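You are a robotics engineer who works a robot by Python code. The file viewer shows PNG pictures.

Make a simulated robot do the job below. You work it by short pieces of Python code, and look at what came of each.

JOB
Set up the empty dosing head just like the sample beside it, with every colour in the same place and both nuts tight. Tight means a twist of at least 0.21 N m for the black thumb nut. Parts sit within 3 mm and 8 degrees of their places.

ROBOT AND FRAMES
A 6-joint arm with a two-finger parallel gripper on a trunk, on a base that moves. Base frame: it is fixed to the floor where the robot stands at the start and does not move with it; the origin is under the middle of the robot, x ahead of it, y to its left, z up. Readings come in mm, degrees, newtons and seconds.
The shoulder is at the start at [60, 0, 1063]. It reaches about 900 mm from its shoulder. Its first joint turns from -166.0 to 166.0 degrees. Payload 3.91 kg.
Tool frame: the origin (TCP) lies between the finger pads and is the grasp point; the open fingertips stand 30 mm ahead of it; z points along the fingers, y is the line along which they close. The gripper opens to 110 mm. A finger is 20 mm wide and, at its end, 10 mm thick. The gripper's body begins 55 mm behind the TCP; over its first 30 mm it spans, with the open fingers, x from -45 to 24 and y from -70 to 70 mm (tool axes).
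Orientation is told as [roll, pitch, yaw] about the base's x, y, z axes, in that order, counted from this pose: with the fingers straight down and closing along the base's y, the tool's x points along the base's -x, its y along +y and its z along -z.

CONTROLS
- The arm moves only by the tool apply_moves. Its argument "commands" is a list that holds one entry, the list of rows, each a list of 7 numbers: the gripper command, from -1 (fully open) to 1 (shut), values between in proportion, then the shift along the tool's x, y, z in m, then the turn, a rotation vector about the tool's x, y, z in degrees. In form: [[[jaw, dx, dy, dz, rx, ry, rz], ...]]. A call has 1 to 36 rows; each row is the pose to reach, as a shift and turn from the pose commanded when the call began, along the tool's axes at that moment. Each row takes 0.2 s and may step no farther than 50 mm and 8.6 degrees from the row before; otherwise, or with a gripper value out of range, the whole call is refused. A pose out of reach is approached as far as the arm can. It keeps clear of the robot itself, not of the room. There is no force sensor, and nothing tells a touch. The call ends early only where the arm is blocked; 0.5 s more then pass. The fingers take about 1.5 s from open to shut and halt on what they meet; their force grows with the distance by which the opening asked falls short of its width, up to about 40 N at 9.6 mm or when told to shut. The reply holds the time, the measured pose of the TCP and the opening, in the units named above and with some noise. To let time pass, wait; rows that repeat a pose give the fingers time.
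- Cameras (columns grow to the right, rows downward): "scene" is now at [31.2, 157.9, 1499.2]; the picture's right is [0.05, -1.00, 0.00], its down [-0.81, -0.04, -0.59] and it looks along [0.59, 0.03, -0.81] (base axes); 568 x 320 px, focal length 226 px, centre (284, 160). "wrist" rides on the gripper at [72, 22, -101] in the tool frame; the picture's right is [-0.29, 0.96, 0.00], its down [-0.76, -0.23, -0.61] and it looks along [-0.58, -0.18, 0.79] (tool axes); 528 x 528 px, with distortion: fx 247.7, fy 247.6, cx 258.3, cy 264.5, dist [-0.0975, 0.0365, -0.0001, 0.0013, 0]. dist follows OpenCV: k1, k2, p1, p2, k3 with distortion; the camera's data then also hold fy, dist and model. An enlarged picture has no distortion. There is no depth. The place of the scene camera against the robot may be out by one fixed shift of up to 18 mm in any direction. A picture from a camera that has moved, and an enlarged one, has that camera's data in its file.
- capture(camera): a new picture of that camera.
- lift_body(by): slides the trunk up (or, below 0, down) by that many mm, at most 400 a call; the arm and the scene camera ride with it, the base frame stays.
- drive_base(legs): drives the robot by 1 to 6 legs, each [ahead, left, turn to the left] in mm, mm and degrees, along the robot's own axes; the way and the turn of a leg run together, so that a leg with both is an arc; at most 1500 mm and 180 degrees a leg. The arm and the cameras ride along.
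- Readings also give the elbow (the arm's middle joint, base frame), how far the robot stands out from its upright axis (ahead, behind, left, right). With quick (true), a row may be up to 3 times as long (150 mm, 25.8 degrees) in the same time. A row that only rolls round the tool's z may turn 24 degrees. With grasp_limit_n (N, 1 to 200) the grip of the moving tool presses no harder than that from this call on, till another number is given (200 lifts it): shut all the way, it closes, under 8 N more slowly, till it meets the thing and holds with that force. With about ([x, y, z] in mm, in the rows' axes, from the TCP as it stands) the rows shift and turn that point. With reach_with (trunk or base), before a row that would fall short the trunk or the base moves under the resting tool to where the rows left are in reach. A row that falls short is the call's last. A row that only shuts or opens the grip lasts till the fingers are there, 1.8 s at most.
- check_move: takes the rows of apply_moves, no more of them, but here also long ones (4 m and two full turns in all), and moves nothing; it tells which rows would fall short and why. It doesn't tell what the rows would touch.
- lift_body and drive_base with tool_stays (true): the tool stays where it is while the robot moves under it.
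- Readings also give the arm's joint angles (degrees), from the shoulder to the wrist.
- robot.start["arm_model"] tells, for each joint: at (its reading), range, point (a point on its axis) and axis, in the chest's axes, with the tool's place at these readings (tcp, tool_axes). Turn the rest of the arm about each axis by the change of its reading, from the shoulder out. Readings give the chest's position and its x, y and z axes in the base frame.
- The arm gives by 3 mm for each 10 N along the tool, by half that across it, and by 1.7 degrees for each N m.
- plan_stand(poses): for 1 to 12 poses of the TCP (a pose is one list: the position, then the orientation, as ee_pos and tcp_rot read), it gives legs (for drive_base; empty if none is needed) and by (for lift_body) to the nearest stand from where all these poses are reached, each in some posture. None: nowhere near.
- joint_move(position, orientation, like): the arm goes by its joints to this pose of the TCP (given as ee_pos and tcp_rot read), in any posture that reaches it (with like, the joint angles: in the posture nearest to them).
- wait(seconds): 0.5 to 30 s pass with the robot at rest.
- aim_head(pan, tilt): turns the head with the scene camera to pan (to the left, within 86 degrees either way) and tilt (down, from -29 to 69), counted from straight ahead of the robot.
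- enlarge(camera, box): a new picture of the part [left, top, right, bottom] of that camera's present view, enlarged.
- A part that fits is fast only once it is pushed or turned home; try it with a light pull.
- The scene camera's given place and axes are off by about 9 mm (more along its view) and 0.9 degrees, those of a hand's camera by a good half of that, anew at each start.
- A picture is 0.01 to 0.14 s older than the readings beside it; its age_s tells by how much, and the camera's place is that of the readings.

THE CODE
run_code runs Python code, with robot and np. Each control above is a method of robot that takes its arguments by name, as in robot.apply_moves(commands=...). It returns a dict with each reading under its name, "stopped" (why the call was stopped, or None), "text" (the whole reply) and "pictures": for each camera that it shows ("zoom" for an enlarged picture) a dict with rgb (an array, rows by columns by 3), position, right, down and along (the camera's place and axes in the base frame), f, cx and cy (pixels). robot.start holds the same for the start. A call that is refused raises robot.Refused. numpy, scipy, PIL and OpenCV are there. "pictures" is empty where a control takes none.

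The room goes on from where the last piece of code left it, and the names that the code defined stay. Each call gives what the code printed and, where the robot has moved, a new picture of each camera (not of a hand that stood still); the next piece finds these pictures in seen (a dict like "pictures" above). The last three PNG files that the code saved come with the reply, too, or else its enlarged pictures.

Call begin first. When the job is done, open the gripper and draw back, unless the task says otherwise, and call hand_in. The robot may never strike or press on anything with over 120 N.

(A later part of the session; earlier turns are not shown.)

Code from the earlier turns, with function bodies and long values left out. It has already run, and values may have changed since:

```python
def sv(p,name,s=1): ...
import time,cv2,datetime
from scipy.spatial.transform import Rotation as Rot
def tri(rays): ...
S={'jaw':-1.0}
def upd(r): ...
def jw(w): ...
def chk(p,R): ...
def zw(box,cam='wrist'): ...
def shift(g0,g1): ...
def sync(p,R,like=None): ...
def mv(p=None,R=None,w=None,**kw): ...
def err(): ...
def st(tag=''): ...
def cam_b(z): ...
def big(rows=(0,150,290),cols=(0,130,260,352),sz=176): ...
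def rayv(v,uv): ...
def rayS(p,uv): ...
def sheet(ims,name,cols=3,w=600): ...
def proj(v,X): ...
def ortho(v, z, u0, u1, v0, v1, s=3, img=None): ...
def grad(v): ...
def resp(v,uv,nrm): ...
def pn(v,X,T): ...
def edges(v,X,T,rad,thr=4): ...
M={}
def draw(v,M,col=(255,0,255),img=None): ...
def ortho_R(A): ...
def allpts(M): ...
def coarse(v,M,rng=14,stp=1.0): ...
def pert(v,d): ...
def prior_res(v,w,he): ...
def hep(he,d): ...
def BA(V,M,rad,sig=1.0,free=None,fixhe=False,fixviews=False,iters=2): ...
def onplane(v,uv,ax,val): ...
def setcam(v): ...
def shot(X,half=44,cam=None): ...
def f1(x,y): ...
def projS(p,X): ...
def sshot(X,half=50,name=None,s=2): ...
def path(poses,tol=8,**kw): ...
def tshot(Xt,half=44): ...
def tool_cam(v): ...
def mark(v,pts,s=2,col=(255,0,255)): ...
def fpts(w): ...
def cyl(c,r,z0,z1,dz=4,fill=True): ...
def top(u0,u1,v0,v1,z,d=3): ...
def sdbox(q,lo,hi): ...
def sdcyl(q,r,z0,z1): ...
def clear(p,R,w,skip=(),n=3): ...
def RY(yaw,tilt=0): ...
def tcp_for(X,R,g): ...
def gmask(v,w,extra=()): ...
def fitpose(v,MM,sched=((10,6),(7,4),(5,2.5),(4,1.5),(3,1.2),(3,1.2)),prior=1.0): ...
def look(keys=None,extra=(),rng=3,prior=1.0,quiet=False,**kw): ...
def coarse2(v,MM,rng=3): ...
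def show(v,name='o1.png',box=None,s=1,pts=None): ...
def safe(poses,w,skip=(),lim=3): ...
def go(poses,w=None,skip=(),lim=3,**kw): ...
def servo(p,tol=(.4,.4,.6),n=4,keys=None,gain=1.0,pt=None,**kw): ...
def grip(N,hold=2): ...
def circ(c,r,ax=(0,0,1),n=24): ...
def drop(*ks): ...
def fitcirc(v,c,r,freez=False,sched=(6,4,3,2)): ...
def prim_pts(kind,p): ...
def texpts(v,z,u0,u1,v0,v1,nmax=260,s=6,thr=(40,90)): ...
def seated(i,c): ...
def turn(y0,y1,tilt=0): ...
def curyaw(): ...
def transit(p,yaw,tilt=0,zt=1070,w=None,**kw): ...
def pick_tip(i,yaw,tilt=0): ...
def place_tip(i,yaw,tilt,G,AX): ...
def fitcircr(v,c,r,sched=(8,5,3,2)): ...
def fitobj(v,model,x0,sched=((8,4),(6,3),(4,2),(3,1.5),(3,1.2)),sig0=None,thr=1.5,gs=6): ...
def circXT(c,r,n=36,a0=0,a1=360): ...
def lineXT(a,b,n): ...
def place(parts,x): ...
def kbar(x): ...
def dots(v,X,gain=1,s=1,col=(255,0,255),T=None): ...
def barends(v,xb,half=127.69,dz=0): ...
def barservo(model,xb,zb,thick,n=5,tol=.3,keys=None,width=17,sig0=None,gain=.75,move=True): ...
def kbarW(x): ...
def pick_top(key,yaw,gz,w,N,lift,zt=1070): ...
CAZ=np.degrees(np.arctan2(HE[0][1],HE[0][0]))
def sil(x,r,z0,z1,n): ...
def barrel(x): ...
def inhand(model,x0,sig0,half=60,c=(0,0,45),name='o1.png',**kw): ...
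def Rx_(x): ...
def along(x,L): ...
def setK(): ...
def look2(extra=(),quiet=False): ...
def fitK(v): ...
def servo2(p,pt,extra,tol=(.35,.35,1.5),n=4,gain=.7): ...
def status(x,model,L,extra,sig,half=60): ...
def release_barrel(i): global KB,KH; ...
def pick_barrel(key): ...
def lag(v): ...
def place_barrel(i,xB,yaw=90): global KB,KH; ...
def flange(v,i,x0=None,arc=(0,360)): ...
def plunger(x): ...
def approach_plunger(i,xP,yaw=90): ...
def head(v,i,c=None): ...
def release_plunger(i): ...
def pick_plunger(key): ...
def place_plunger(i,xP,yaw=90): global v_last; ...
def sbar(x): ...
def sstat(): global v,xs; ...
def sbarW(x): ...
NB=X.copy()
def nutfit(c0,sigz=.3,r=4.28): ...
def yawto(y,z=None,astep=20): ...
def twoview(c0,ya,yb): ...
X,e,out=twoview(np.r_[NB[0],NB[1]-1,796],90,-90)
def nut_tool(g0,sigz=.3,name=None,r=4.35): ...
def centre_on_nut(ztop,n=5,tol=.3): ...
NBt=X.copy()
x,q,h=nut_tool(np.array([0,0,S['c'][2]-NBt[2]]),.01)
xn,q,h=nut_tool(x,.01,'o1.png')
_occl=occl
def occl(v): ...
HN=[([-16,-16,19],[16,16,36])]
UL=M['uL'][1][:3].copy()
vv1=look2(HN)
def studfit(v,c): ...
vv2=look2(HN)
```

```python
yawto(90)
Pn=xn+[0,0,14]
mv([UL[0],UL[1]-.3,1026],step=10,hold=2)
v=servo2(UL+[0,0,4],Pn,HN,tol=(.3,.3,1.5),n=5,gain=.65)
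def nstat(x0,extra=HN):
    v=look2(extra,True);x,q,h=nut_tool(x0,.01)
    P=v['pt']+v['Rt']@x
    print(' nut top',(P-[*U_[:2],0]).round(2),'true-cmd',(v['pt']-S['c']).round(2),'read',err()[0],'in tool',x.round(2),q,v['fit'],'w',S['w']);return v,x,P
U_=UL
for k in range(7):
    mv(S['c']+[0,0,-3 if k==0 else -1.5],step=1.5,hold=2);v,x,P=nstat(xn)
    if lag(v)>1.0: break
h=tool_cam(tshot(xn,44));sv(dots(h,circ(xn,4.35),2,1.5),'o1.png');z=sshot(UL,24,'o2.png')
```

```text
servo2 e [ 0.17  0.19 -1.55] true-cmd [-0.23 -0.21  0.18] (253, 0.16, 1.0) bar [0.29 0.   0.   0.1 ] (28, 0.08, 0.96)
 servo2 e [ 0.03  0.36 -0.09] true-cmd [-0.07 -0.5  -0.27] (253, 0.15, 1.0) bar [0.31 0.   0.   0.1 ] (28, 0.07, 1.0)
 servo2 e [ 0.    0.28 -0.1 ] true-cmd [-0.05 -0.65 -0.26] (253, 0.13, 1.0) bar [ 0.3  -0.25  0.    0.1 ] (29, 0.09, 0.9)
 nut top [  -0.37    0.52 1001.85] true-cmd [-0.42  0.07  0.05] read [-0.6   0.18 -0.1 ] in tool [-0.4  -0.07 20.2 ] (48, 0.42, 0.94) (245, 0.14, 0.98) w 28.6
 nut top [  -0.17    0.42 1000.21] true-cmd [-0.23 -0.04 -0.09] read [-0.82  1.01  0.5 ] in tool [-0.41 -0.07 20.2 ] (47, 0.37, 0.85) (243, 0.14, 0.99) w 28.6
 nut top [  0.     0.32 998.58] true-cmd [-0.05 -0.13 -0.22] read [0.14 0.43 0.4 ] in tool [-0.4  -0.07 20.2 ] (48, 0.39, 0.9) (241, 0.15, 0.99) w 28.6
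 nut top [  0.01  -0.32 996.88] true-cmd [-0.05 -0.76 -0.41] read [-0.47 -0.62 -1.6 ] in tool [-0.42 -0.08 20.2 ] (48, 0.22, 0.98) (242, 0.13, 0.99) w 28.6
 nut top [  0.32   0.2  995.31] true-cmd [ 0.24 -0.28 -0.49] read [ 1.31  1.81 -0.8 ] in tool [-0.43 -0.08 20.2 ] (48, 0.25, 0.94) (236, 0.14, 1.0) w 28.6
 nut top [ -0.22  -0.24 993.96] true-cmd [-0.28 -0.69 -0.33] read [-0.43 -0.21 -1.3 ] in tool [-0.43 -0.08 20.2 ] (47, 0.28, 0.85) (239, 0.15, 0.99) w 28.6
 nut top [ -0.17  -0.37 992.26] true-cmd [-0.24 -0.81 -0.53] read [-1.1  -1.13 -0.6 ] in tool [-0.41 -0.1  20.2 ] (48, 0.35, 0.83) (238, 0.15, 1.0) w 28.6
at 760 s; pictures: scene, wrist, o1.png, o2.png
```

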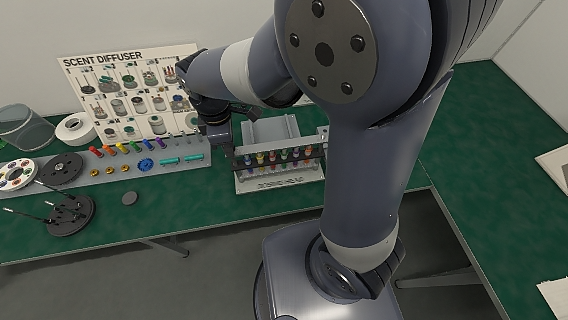

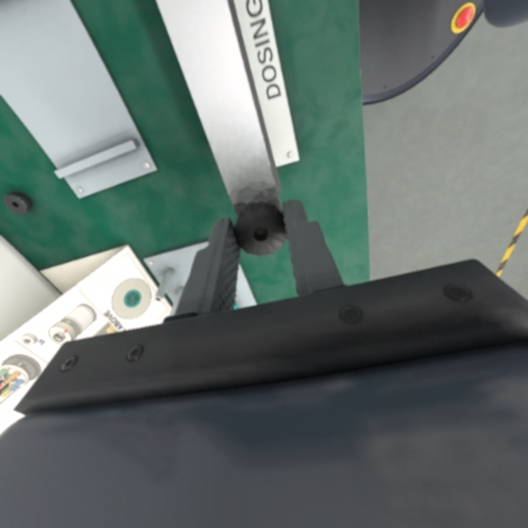

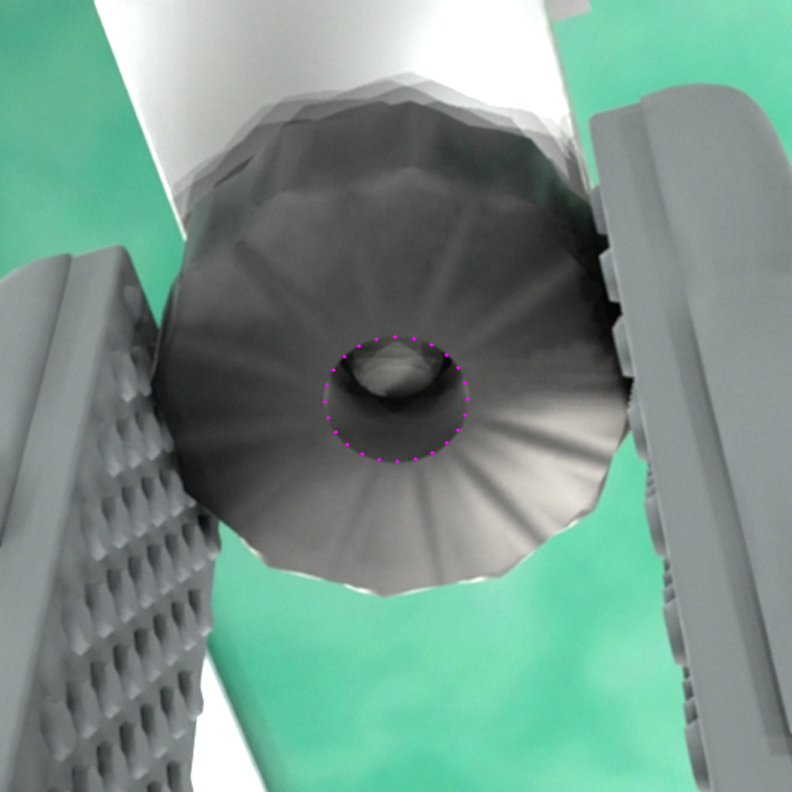

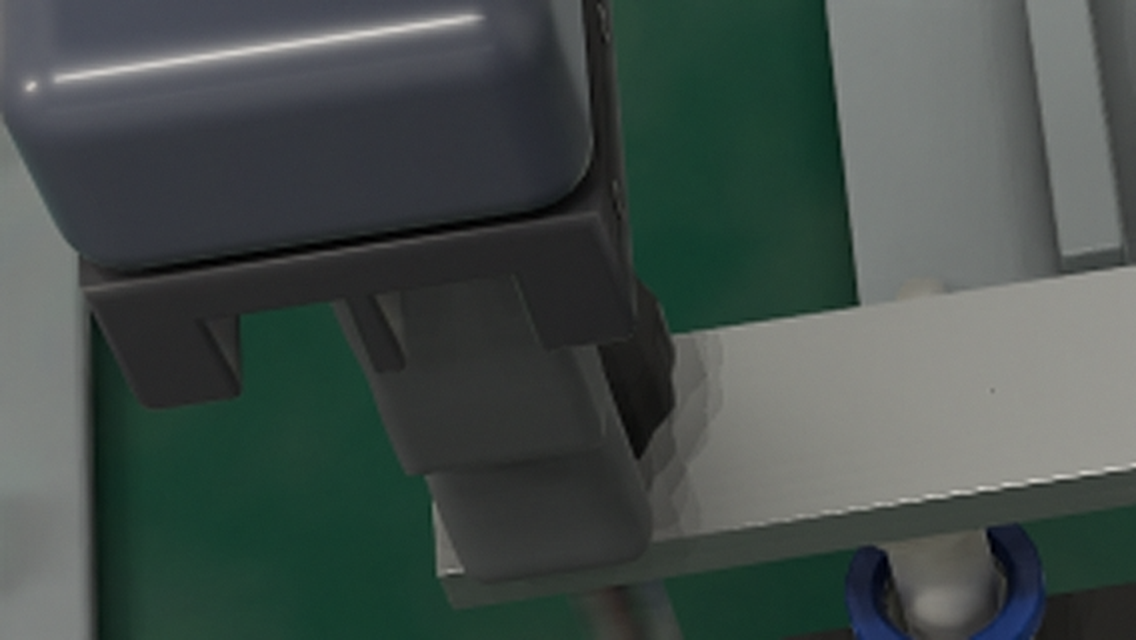

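```python
for k in range(7):
    mv(S['c']+[0,0,-1.3],step=1.5,hold=2);v,x,P=nstat(xn)
    if lag(v)>0.7: break
h=tool_cam(tshot(xn,44));sv(dots(h,circ(xn,4.35),2,1.5),'o1.png');st()
```

```text
nut top [  0.08  -0.4  990.71] true-cmd [ 0.01 -0.86 -0.78] read [-0.9  -1.74 -0.4 ] in tool [-0.42 -0.1  20.2 ] (46, 0.41, 0.78) (235, 0.14, 0.99) w 28.6
 nut top [ -0.18  -0.12 989.79] true-cmd [-0.19 -0.77 -0.4 ] read [ 0.34 -0.18  0.  ] in tool [-0.62 -0.03 20.2 ] (48, 0.55, 0.75) (234, 0.13, 1.0) w 28.5
 nut top [  0.02   0.2  988.19] true-cmd [ 0.01 -0.5  -0.7 ] read [-0.75 -0.51  0.  ] in tool [-0.66 -0.02 20.2 ] (47, 0.38, 0.77) (229, 0.14, 0.99) w 28.2
 nut top [ -0.39   0.33 987.66] true-cmd [-0.37 -0.38  0.07] read [-0.66 -0.54  1.3 ] in tool [-0.67 -0.   20.2 ] (48, 0.42, 0.77) (229, 0.15, 0.99) w 28.2
 nut top [ -0.6    0.47 987.28] true-cmd [-0.58 -0.23  0.99] read [-0.66 -0.54  2.6 ] in tool [-0.67  0.   20.2 ] (48, 0.38, 0.79) (229, 0.16, 0.99) w 28.2
 cmd [ 543.8    92.22 1006.5 ] [ 0.  0. 90.] err [-0.66 -0.54  2.6 ] [-0.1  0.3 -0. ] w 28.2 q [-35.2, 22.1, 0.0, 98.7, 0.1, 59.4, -54.6] t 764.2
at 764 s; pictures: scene, wrist, o1.png
```

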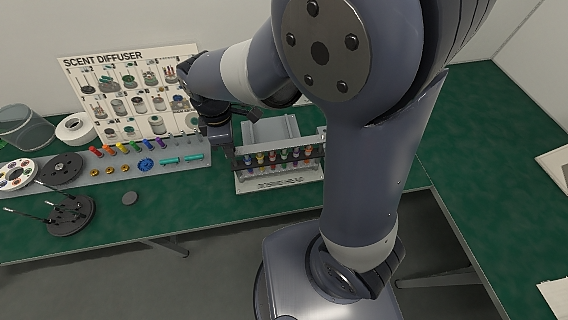

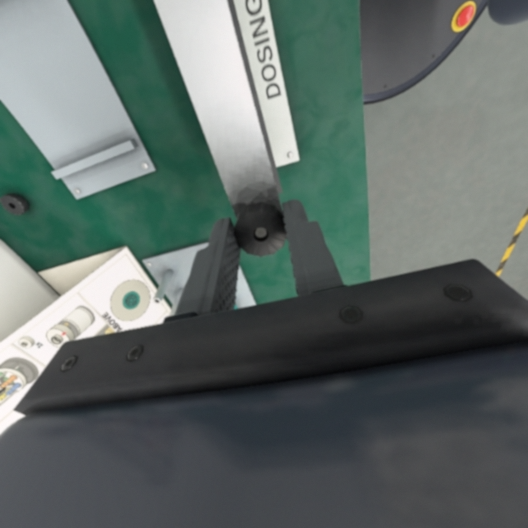

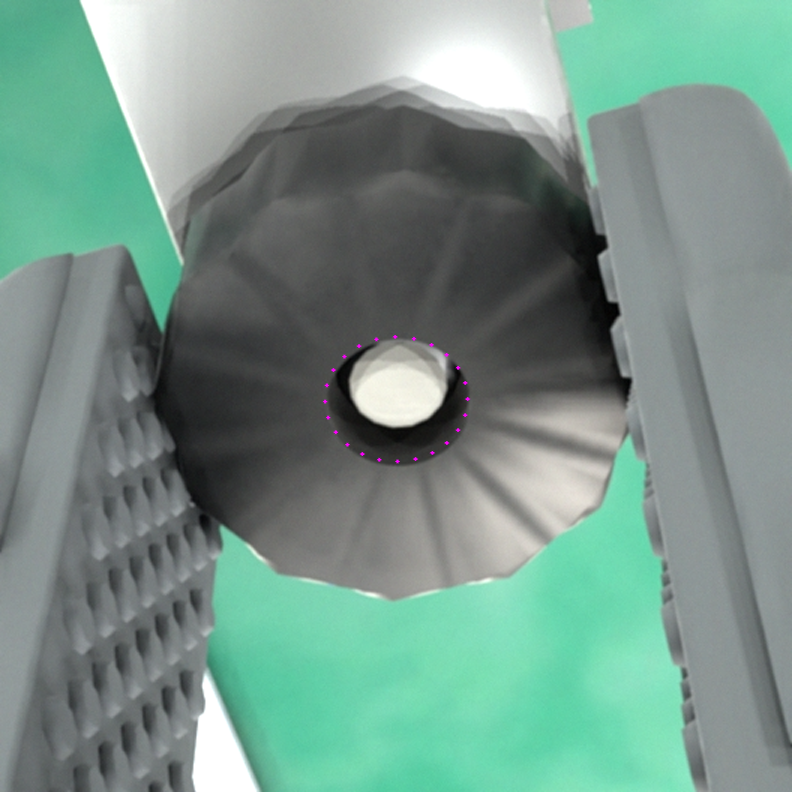

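```python
def screw(y1,dz,g,ax):
    """turn to yaw y1 about the nut's axis (tool point g kept over ax), sinking by dz"""
    y0=S['yaw'];n=int(max(1,np.ceil(abs(y1-y0)/7.5)));z0=S['c'][2];ps=[]
    for k in range(1,n+1):
        R=RY(y0+(y1-y0)*k/n);p=np.r_[ax,z0+dz*k/n]-R@[g[0],g[1],0];ps.append((p,R))
    path(ps,astep=8,hold=3);S['yaw']=y1
    e,a=err();print(f'yaw {y1:.0f} cmd z {S["c"][2]:.2f} read',e,a,'w',S['w'],'q6',S['q'][-1]);return e,a
def rot_err(v): return Rot.from_matrix(v['Rt']@S['Rc'].T).as_rotvec(degrees=True).round(2)
AXc=(S['c']+S['Rc']@[x[0],x[1],0])[:2]+[.3,0];gN=x.copy();ims=[]
for y in(45,0,-45,-90,-125):
    e,a=screw(y,-1.25*(S['yaw']-y)/360,gN,AXc)
    if y in(0,-90): v,x,P=nstat(gN);print('   rot',rot_err(v));ims.append(dots(tool_cam(tshot(gN,44)),circ(gN,4.35),2,1.5))
    if a[2]>.7: break
sv(np.hstack(ims),'o1.png')
```

```text
yaw 45 cmd z 1006.34 read [-1.19 -0.9   2.56] [-0.14  0.14  0.1 ] w 28.1 q6 -9.6
yaw 0 cmd z 1006.18 read [-0.51  0.16  1.22] [-0.   0.3  0.2] w 26.9 q6 35.2
 nut top [  0.1    0.32 986.47] true-cmd [-0.47 -0.3   0.49] read [-0.51  0.16  1.22] in tool [-0.97 -0.07 20.2 ] (48, 0.38, 0.79) (344, 0.18, 0.95) w 26.9
   rot [-0.12  0.07  0.03]
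yaw -45 cmd z 1006.03 read [-0.34  0.08  1.17] [0.07 0.07 0.1 ] w 26.9 q6 80.4
yaw -90 cmd z 1005.87 read [-0.24 -0.02  1.13] [0.3 0.4 0.3] w 26.9 q6 124.8
 nut top [ -0.45   0.04 985.6 ] true-cmd [-0.59 -0.4  -0.07] read [-0.24 -0.02  1.13] in tool [-0.96 -0.13 20.2 ] (48, 0.39, 0.81) (167, 0.23, 0.96) w 26.9
   rot [0.02 0.1  0.13]
yaw -125 cmd z 1005.75 read [-0.6   0.73  1.15] [ 0.25  0.19 -0.1 ] w 26.9 q6 160.3
at 774 s; pictures: scene, wrist, o1.png
```

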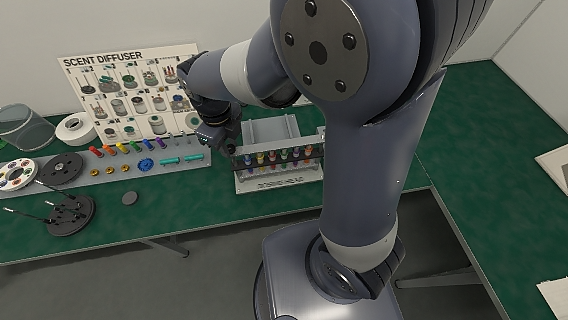

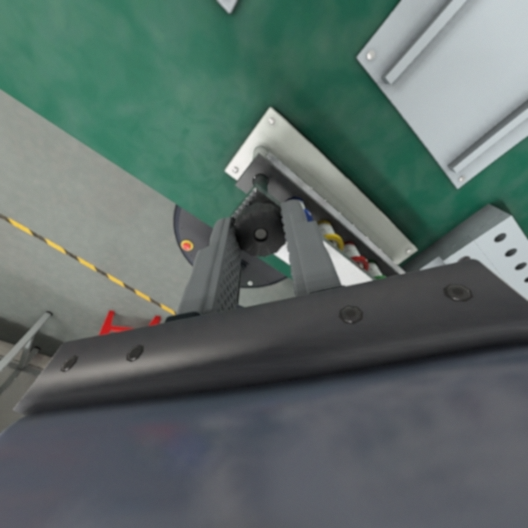

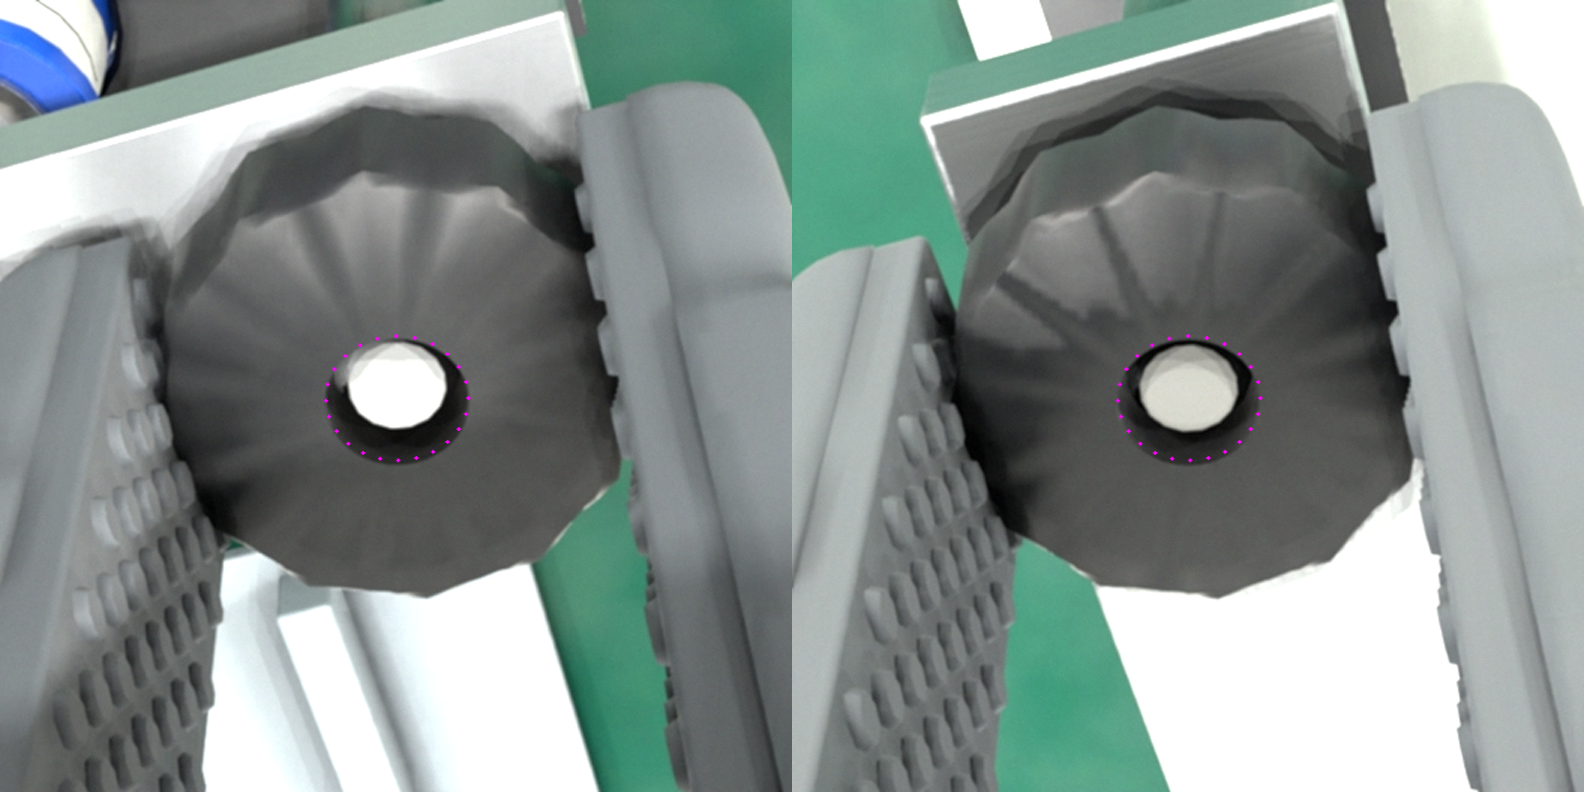

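```python
def nutgap(g0,dz0,name=None):
    """nut top minus stud top, from the two circles taken as coaxial; also axis in the tool frame"""
    h=tool_cam(tshot(g0,44));h['mask']=np.full((528,528),255,np.uint8)
    zs=g0[2]+dz0
    xs_,q2=fitobj(h,lambda x:circXT([x[0],x[1],zs],3.02,40),g0[:2],sig0=[3,3],sched=((12,6),(8,4),(5,2.5),(3,1.5)),thr=2,gs=30)
    a0,a1=(CAZ+60,CAZ+300) if dz0>-1 else (CAZ-120,CAZ+120)
    xh,q=fitobj(h,lambda x:circXT([xs_[0],xs_[1],x[0]],4.35,40,a0,a1),[g0[2]],sig0=[3],sched=((8,4),(5,2.5),(3,1.5),(3,1.5)),thr=.7,gs=4)
    im=dots(h,np.vstack([circ([*xs_,zs],3.02),circ([*xs_,xh[0]],4.35)]),2,1.5)
    if name: sv(im,name)
    return zs-xh[0],xs_,q,q2,im
def measure(name=None,dz0=1.5):
    v=look2(HN,True);gs_=(U_-v['pt'])@v['Rt']
    gap,xs_,q,q2,im=nutgap(gs_-[0,0,dz0],dz0,name)
    print(f' nut top above stud top {gap:.2f}','stud in tool',gs_.round(2),'seen',xs_.round(2),q,q2,'true-cmd',(v['pt']-S['c']).round(2),'rot',rot_err(v),v['fit'])
    return v,gap,im
mv(w=42,hold=3)
yawto(-90);v,gap,im1=measure()
yawto(90);v,gap,im2=measure()
sv(np.hstack([im1,im2]),'o1.png');z=sshot(UL,24,'o2.png')
```

```text
nut top above stud top 1.70 stud in tool [ 0.67 -0.99 19.32] seen [ 0.91 -1.16] (40, 0.38, 0.62) (40, 0.1, 1.0) true-cmd [ 0.31 -1.9   0.  ] rot [-0.15  0.01 -0.01] (161, 0.16, 0.98)
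 nut top above stud top 1.64 stud in tool [ 0.62  1.22 18.96] seen [0.44 1.74] (40, 0.33, 0.7) (37, 0.16, 0.92) true-cmd [ 0.55 -0.65 -0.36] rot [-0.03  0.02 -0.  ] (228, 0.17, 1.0)
at 778 s; pictures: scene, wrist, o1.png, o2.png
```

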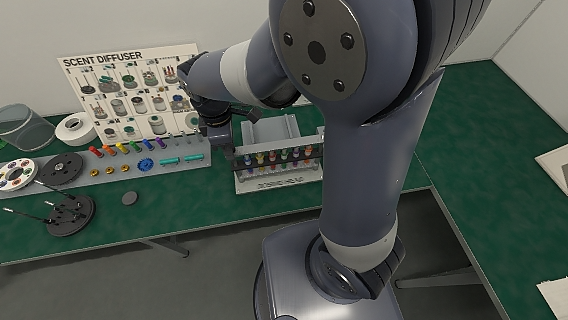

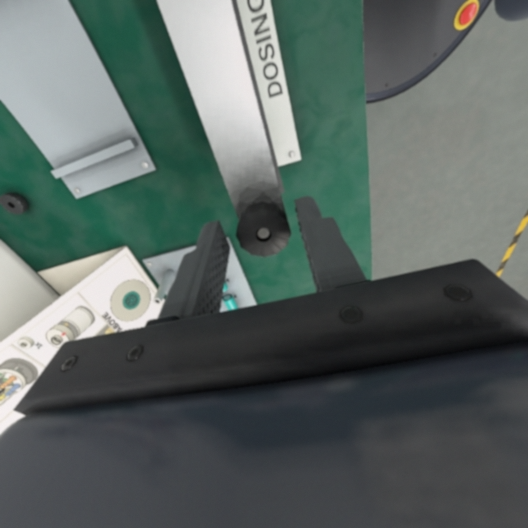

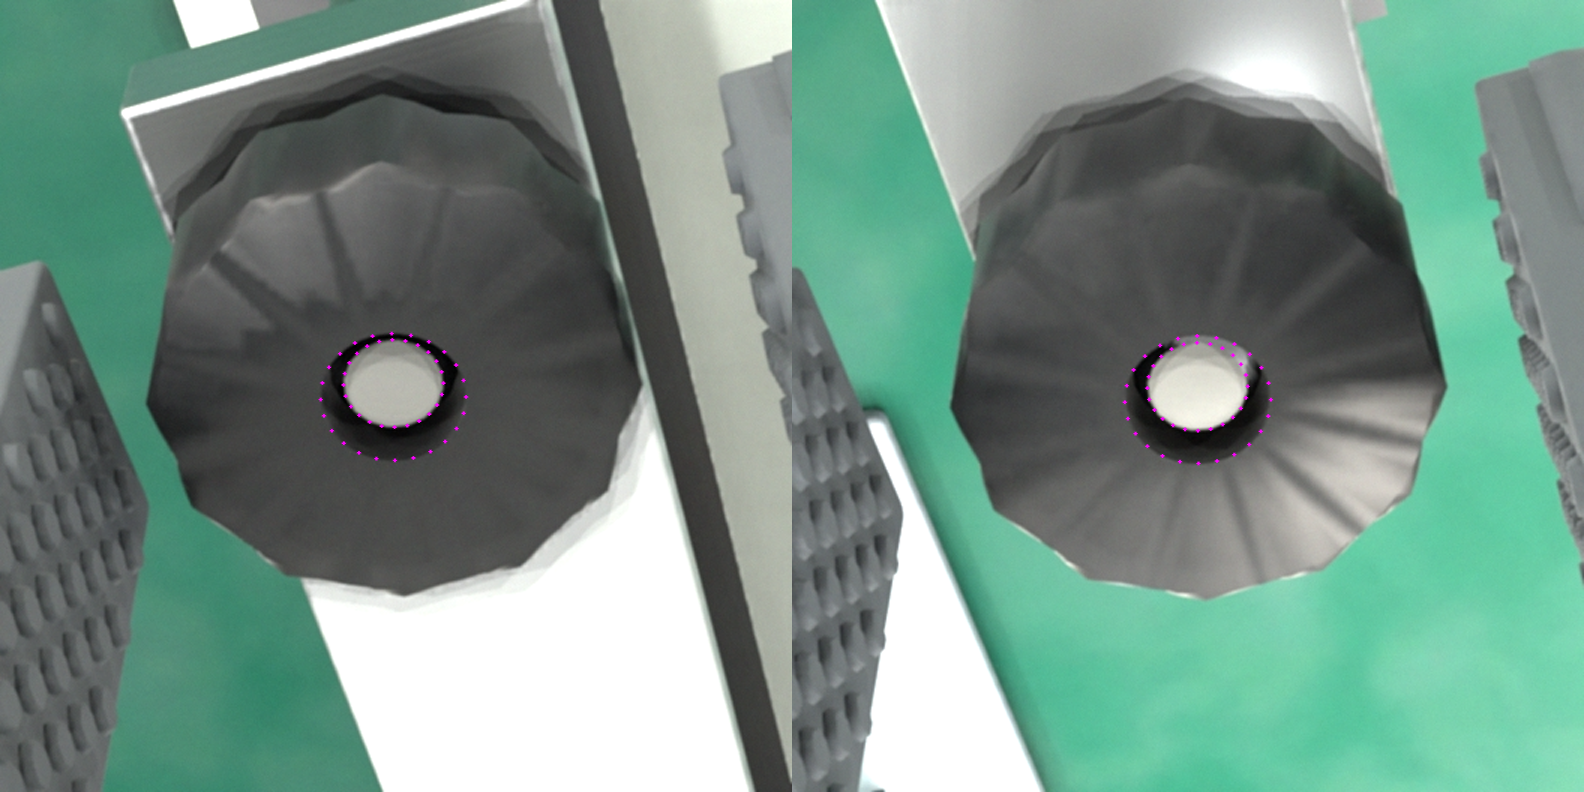

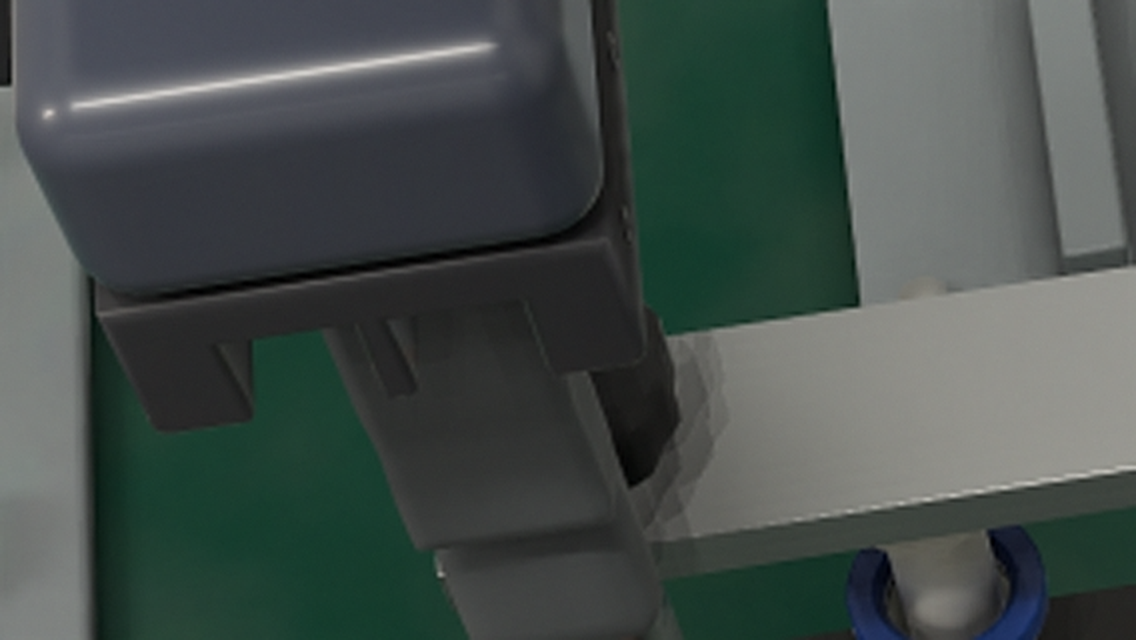

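```python
def studsee(gap,zs=None):
    zs=S['c'][2]+S.get('lz',0)-U_[2] if zs is None else zs
    return nutgap(np.array([S.get('sx',0),S.get('sy',0),zs-gap]),gap)
def centre_stud(gap,n=4,tol=.3):
    for i in range(n+1):
        v=look2(HN,True);gs_=(U_-v['pt'])@v['Rt']
        g_,xs_,q,q2,im=nutgap(gs_-[0,0,gap],gap)
        e=xs_ if q2[0]>25 and q2[2]>.7 and np.abs(xs_-gs_[:2]).max()<1 else gs_[:2]
        print(f'  gap {g_:.2f} stud',e.round(2),gs_.round(2),q,q2,'lag',round(lag(v),2),'rot',rot_err(v))
        if np.abs(e).max()<tol or i==n: break
        mv(S['c']+.65*(S['Rc']@[e[0],e[1],0]),hold=2)
    return g_,e,v,im
def stroke(gap,y0=90,y1=-90,pitch=1.25,N=30,seg=45):
    if S['w']<35: mv(w=42,hold=3)
    yawto(y0)
    zt=U_[2]+gap+20
    if abs(S['c'][2]-zt)>.5: mv([*S['c'][:2],zt],hold=2)
    g0,e,v,im=centre_stud(gap);grip(N);ax=S['c'][:2].copy();tight=False
    for y in np.arange(y0-seg,y1-.1,-seg):
        e,a=screw(y,-pitch*seg/360,[0,0],ax)
        if a[2]>.65: tight=True;break
    v,g1,im2=measure(dz0=g0-pitch/2)
    return g1,tight,im2
gap,tight,im1=stroke(1.67)
if not tight: gap,tight,im2=stroke(gap)
sv(np.hstack([im1,im2]),'o1.png')
```

```text
gap 1.64 stud [0.57 1.15] [ 0.69  0.79 21.17] (40, 0.3, 0.75) (37, 0.18, 0.89) lag -0.5 rot [-0.01  0.04 -0.21]
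  gap 1.63 stud [-0.38  0.4 ] [-0.14 -0.03 21.34] (40, 0.29, 0.75) (39, 0.19, 0.92) lag -0.33 rot [-0.06  0.03 -0.22]
  gap 1.62 stud [-0.3   0.39] [-0.07 -0.08 21.31] (40, 0.32, 0.75) (40, 0.15, 0.88) lag -0.36 rot [-0.08  0.02 -0.21]
  gap 1.64 stud [ 0.6  -0.27] [ 0.75 -0.56 21.05] (39, 0.28, 0.79) (37, 0.14, 0.92) lag -0.62 rot [-0.01  0.05 -0.23]
  gap 1.65 stud [-0.53 -0.23] [-0.17 -0.44 20.6 ] (39, 0.24, 0.77) (39, 0.17, 0.9) lag -1.07 rot [-0.04  0.08 -0.21]
grip cmd [ 543.4    93.12 1008.1 ] [ 0.  0. 90.] err [ 0.09 -1.37 -0.2 ] [-0.1  0.1 -0.1] w 28.3 q [-35.1, 22.1, 0.0, 98.7, 0.1, 59.3, -54.5] t 784.2
yaw 45 cmd z 1007.95 read [-0.35 -0.56  0.45] [-0.21  0.35 -0.1 ] w 27.9 q6 -9.3
yaw 0 cmd z 1007.79 read [-0.42  0.65  0.11] [-0.1  0.5 -0.4] w 27.7 q6 35.8
yaw -45 cmd z 1007.63 read [-0.65 -0.23  0.37] [-0.07  0.07  0.  ] w 27.1 q6 80.5
yaw -90 cmd z 1007.48 read [-0.69 -0.32  0.32] [-0.   0.1  0.2] w 27.1 q6 125.4
 nut top above stud top 1.02 stud in tool [ 0.33  0.3  20.77] seen [0.49 0.1 ] (38, 0.29, 0.76) (40, 0.13, 1.0) true-cmd [ 0.12 -1.26 -0.27] rot [-0.07  0.06 -0.01] (169, 0.16, 1.0)
  gap 0.98 stud [ 0.11 -0.51] [ 0.18 -0.75 20.41] (40, 0.23, 0.95) (39, 0.14, 0.97) lag -0.63 rot [-0.03  0.09 -0.18]
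  gap 0.98 stud [-0.16  0.66] [-0.09  0.29 19.86] (40, 0.16, 0.97) (39, 0.17, 0.97) lag -1.19 rot [-0.03  0.08 -0.26]
  gap 0.97 stud [-0.03 -0.12] [ 0.01 -0.49 20.27] (40, 0.2, 0.9) (39, 0.13, 0.97) lag -0.77 rot [-0.04  0.07 -0.27]
grip cmd [ 543.3    93.16 1007.48] [ 0.  0. 90.] err [ 0.04 -2.64  0.12] [-0.2  0.1 -0.2] w 26.8 q [-35.3, 22.2, 0.0, 98.8, -0.1, 59.1, -54.2] t 798.7
yaw 45 cmd z 1007.32 read [-0.42 -2.46  0.18] [ 0.    0.14 -0.1 ] w 26.8 q6 -9.3
yaw 0 cmd z 1007.16 read [-0.6  -2.07  0.14] [ 0.3  0.2 -0. ] w 26.8 q6 35.3
yaw -45 cmd z 1007.01 read [ 0.48 -0.66 -1.01] [ 0.07 -0.07 -0.2 ] w 26.8 q6 80.7
yaw -90 cmd z 1006.85 read [ 0.86 -0.49 -1.05] [ 0.1 -0.1 -0.2] w 26.8 q6 125.8
 nut top above stud top 0.45 stud in tool [-0.28 -0.01 20.36] seen [-0.44  0.05] (39, 0.1, 0.92) (40, 0.24, 1.0) true-cmd [ 0.47 -0.72 -0.06] rot [ 0.01 -0.09 -0.21] (168, 0.19, 1.0)
at 806 s; pictures: scene, wrist, o1.png
```

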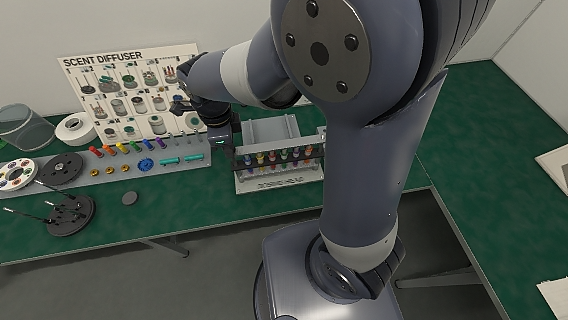

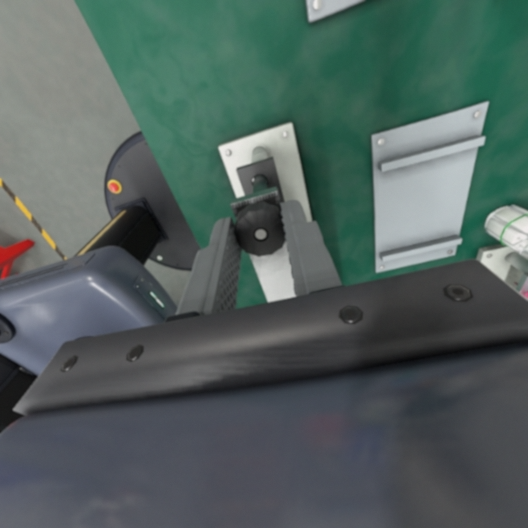

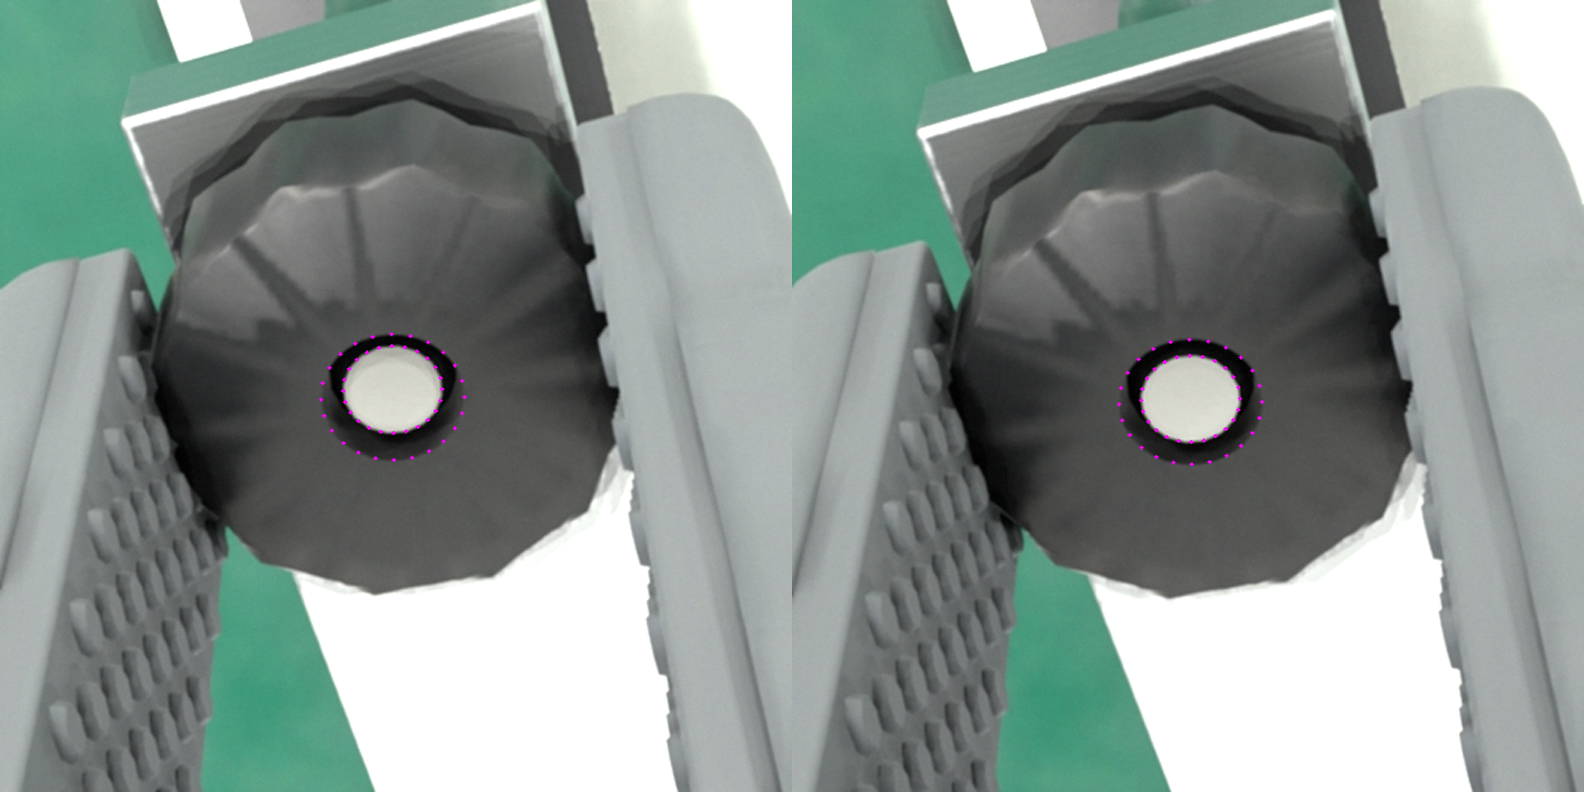

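```python
def screw(y1,dz,g,ax,quiet=False):
    y0=S['yaw'];n=int(max(1,np.ceil(abs(y1-y0)/7.5)));z0=S['c'][2];ps=[]
    for k in range(1,n+1):
        R=RY(y0+(y1-y0)*k/n);p=np.r_[ax,z0+dz*k/n]-R@[g[0],g[1],0];ps.append((p,R))
    path(ps,astep=8,hold=3);S['yaw']=y1
    e,a=err()
    if not quiet: print(f'yaw {y1:.0f} cmd z {S["c"][2]:.2f} read',e,a,'w',S['w'],'q6',S['q'][-1])
    return e,a
def lobes(g,gap_z):
    """phase of the 12 lobes in the tool frame, from the far outline of the nut's top"""
    h=tool_cam(tshot([g[0],g[1],gap_z],44));return h
def stroke(gap,y0=90,y1=-90,pitch=1.25,N=12,seg=15):
    if S['w']<35: mv(w=42,hold=3)
    yawto(y0)
    zt=U_[2]+gap+20.3
    if abs(S['c'][2]-zt)>.5: mv([*S['c'][:2],zt],hold=2)
    g0,e,v,im=centre_stud(gap,n=3,tol=.4);grip(N);ax=S['c'][:2].copy();tight=False;L=[]
    im0=dots(tool_cam(tshot([0,0,20],44)),np.zeros((0,3)),2,1.5)
    for y in np.arange(y0-seg,y1-.1,-seg):
        e,a=screw(y,-pitch*seg/360,[0,0],ax,True);L.append((int(y),float(a[2]),S['w']))
        if a[2]>.6: tight=True;break
    print(L)
    v,g1,im2=measure(dz0=g0-pitch*(y0-S['yaw'])/360)
    print('advance',round(g0-g1,2),'expected',round(pitch*(y0-S['yaw'])/360,2))
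    if g0-g1<pitch*(y0-S['yaw'])/360-.2: tight=True
    return g1,tight,np.hstack([im0,im2])
for k in range(3):
    gap,tight,im=stroke(gap)
    if tight: break
sv(im,'o1.png');print(gap,tight)
```

```text
gap 0.35 stud [ 0.4  -0.28] [ 0.32 -0.62 19.96] (39, 0.08, 0.97) (40, 0.14, 0.95) lag -0.46 rot [-0.04  0.07 -0.06]
  gap 0.35 stud [ 0.17 -0.03] [ 0.06 -0.34 19.59] (39, 0.12, 0.97) (40, 0.15, 0.95) lag -0.83 rot [-0.02  0.07 -0.3 ]
grip cmd [ 543.49   92.9  1006.85] [ 0.  0. 90.] err [-0.36 -0.15 -0.95] [ 0.   0.3 -0.2] w 27.2 q [-35.2, 22.4, 0.0, 98.8, 0.2, 59.0, -54.5] t 812.8
[(75, 0.3, 27.1), (60, -0.1, 27.1), (45, 0.1, 27.1), (30, -0.1, 27.1), (15, 0.0, 27.1), (0, -0.1, 27.1), (-15, -0.2, 27.1), (-30, 0.0, 27.1), (-45, -0.1, 27.1), (-60, -0.2, 27.1), (-75, -0.1, 27.1), (-90, -0.2, 27.1)]
 nut top above stud top -0.22 stud in tool [ 0.09  0.21 18.98] seen [-0.11  0.02] (39, 0.22, 0.82) (40, 0.17, 1.0) true-cmd [ 0.13 -0.84 -0.81] rot [ 0.03  0.06 -0.19] (167, 0.17, 1.0)
advance 0.57 expected 0.62
  gap -0.27 stud [-0.19  0.31] [-0.07  0.41 19.11] (40, 0.13, 0.95) (40, 0.17, 1.0) lag -0.69 rot [-0.05 -0.05  0.01]
grip cmd [ 543.49   92.9  1006.23] [ 0.  0. 90.] err [-0.35 -1.23 -1.83] [-0.1 -0.   0.1] w 27.3 q [-35.3, 22.3, 0.0, 99.0, 0.0, 58.7, -54.5] t 832.2
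[(75, 0.1, 27.3), (60, -0.3, 27.3), (45, 0.1, 27.3), (30, 0.2, 27.3), (15, -0.0, 27.3), (0, 0.2, 27.3), (-15, -0.2, 27.3), (-30, -0.1, 27.3), (-45, 0.1, 27.3), (-60, -0.1, 27.3), (-75, -0.1, 27.3), (-90, -0.0, 27.3)]
 nut top above stud top -0.82 stud in tool [-0.22 -0.13 18.71] seen [-0.54  0.02] (39, 0.2, 0.82) (40, 0.25, 1.0) true-cmd [ 0.43 -0.53 -0.46] rot [ 0.05 -0.05 -0.14] (167, 0.18, 1.0)
advance 0.55 expected 0.62
  gap -0.87 stud [ 0.36 -0.48] [ 0.2  -0.6  17.84] (40, 0.13, 0.93) (40, 0.14, 1.0) lag -1.33 rot [ 0.01  0.12 -0.3 ]
  gap -0.88 stud [0.11 0.37] [-0.08  0.14 17.56] (40, 0.09, 0.93) (40, 0.13, 1.0) lag -1.61 rot [ 0.01  0.11 -0.33]
grip cmd [ 543.8    92.66 1005.6 ] [ 0.  0. 90.] err [-0.73 -1.18 -0.6 ] [0.1 0.3 0.2] w 27.2 q [-35.1, 22.5, 0.0, 99.0, 0.2, 58.6, -54.9] t 852.7
[(75, 0.0, 27.2), (60, -0.1, 27.2), (45, 0.0, 27.2), (30, 0.1, 27.2), (15, -0.3, 27.2), (0, -0.2, 27.2), (-15, -0.2, 27.2), (-30, -0.0, 27.2), (-45, 0.1, 27.2), (-60, -0.2, 27.2), (-75, -0.1, 27.2), (-90, 0.1, 27.2)]
 nut top above stud top -1.47 stud in tool [-0.14 -0.4  17.85] seen [-0.29 -0.  ] (39, 0.79, 0.54) (40, 0.2, 1.0) true-cmd [ 0.39 -0.39 -0.69] rot [ 0.1  -0.04  0.02] (166, 0.24, 1.0)
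advance 0.59 expected 0.62
-1.4662300453941022 False
at 866 s; pictures: scene, wrist, o1.png
```

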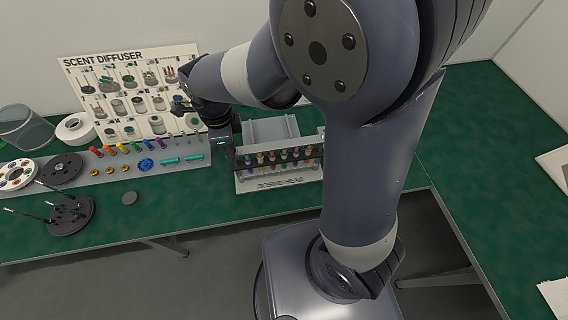

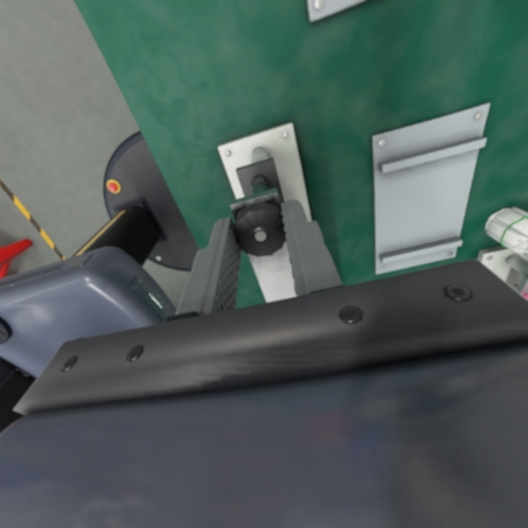

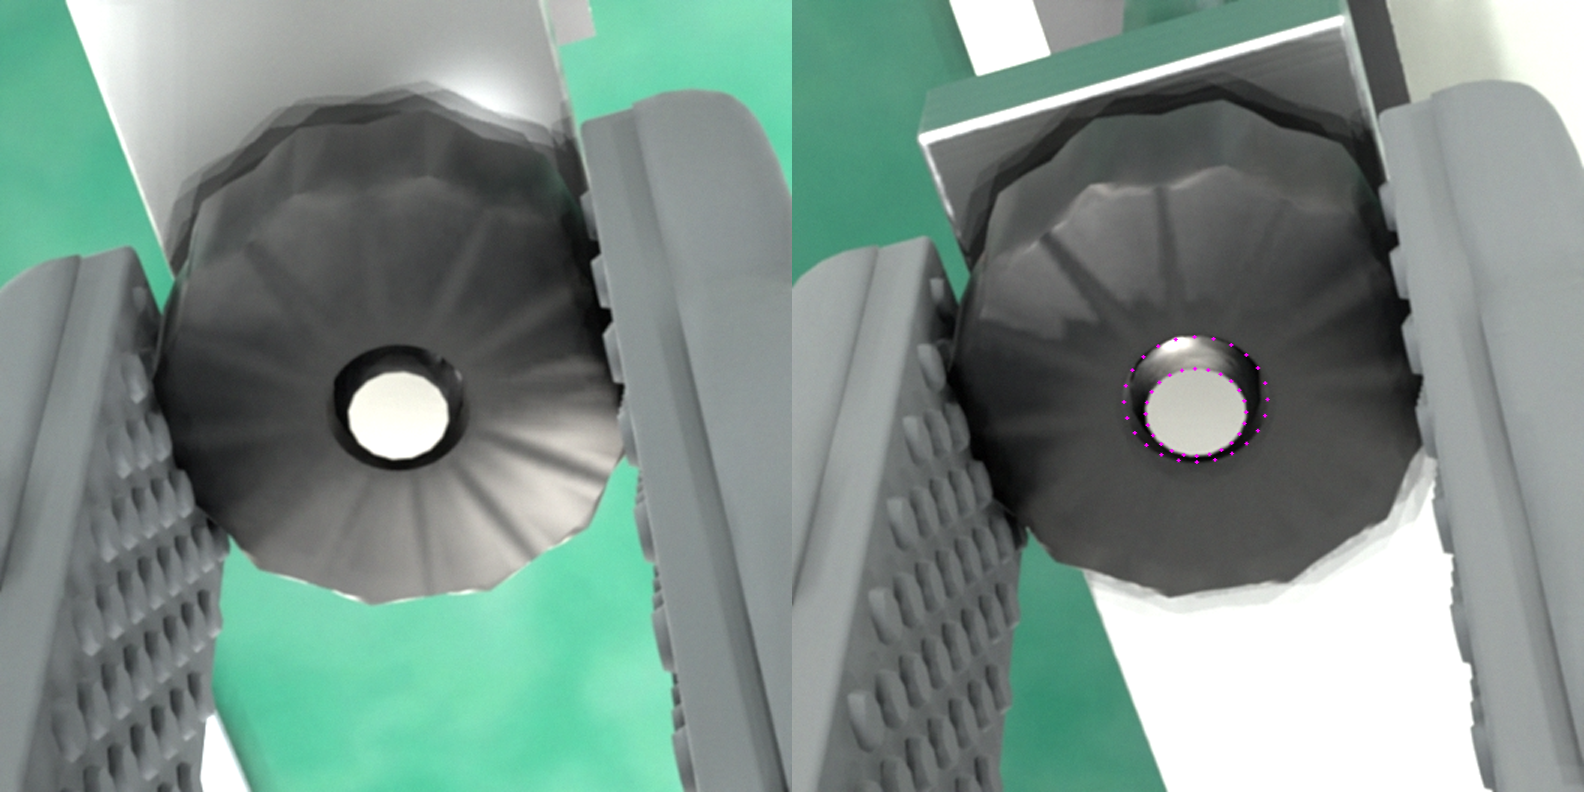

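```python
for k in range(2):
    gap,tight,im=stroke(gap,seg=10)
    if tight: break
sv(im,'o1.png');print(gap,tight);st()
```

```text
gap -1.36 stud [-0.63  0.37] [-0.92  0.17 16.4 ] (40, 0.63, 0.7) (40, 0.14, 1.0) lag -2.15 rot [-0.06  0.17 -0.15]
  gap -1.40 stud [-0.57  0.32] [-0.77  0.1  16.43] (40, 0.6, 0.68) (40, 0.12, 1.0) lag -2.12 rot [-0.08  0.15 -0.25]
  gap -1.40 stud [ 0.53 -0.28] [ 0.15 -0.49 16.9 ] (39, 0.54, 0.69) (40, 0.14, 1.0) lag -1.64 rot [-0.05  0.15 -0.26]
  gap -1.35 stud [-0.59 -0.22] [-0.75 -0.35 16.49] (40, 0.53, 0.7) (40, 0.15, 1.0) lag -2.05 rot [-0.08  0.18 -0.25]
grip cmd [ 543.53   93.1  1004.98] [ 0.  0. 90.] err [ 0.17 -0.25 -1.88] [ 0.1  0.1 -0.1] w 26.9 q [-35.2, 22.6, 0.0, 99.1, 0.2, 58.3, -54.5] t 874.4
[(80, 0.1, 26.9), (70, 0.1, 26.9), (60, -0.1, 26.9), (50, -0.0, 26.9), (40, 0.0, 26.9), (30, 0.1, 26.9), (20, 0.2, 26.9), (10, -0.2, 26.9), (0, -0.0, 26.9), (-10, -0.2, 26.9), (-20, -0.0, 26.9), (-30, -0.0, 26.9), (-40, -0.0, 26.9), (-50, 0.2, 26.9), (-60, -0.2, 26.9), (-70, -0.0, 26.9), (-80, -0.1, 26.9), (-90, 0.1, 26.9)]
 nut top above stud top -1.55 stud in tool [-0.33 -0.31 16.83] seen [-0.31 -0.02] (39, 0.62, 0.59) (40, 0.2, 1.0) true-cmd [ 0.59 -0.64 -1.09] rot [0.09 0.03 0.04] (143, 0.25, 1.0)
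advance 0.2 expected 0.62
-1.5525952945877108 True
 cmd [ 543.53   93.1  1004.35] [  0.   0. -90.] err [-0.47  0.32 -1.85] [ 0.2 -0.2  0.1] w 26.9 q [-35.2, 22.4, 0.0, 99.4, 0.2, 57.8, 125.3] t 894.2
at 894 s; pictures: scene, wrist, o1.png
```

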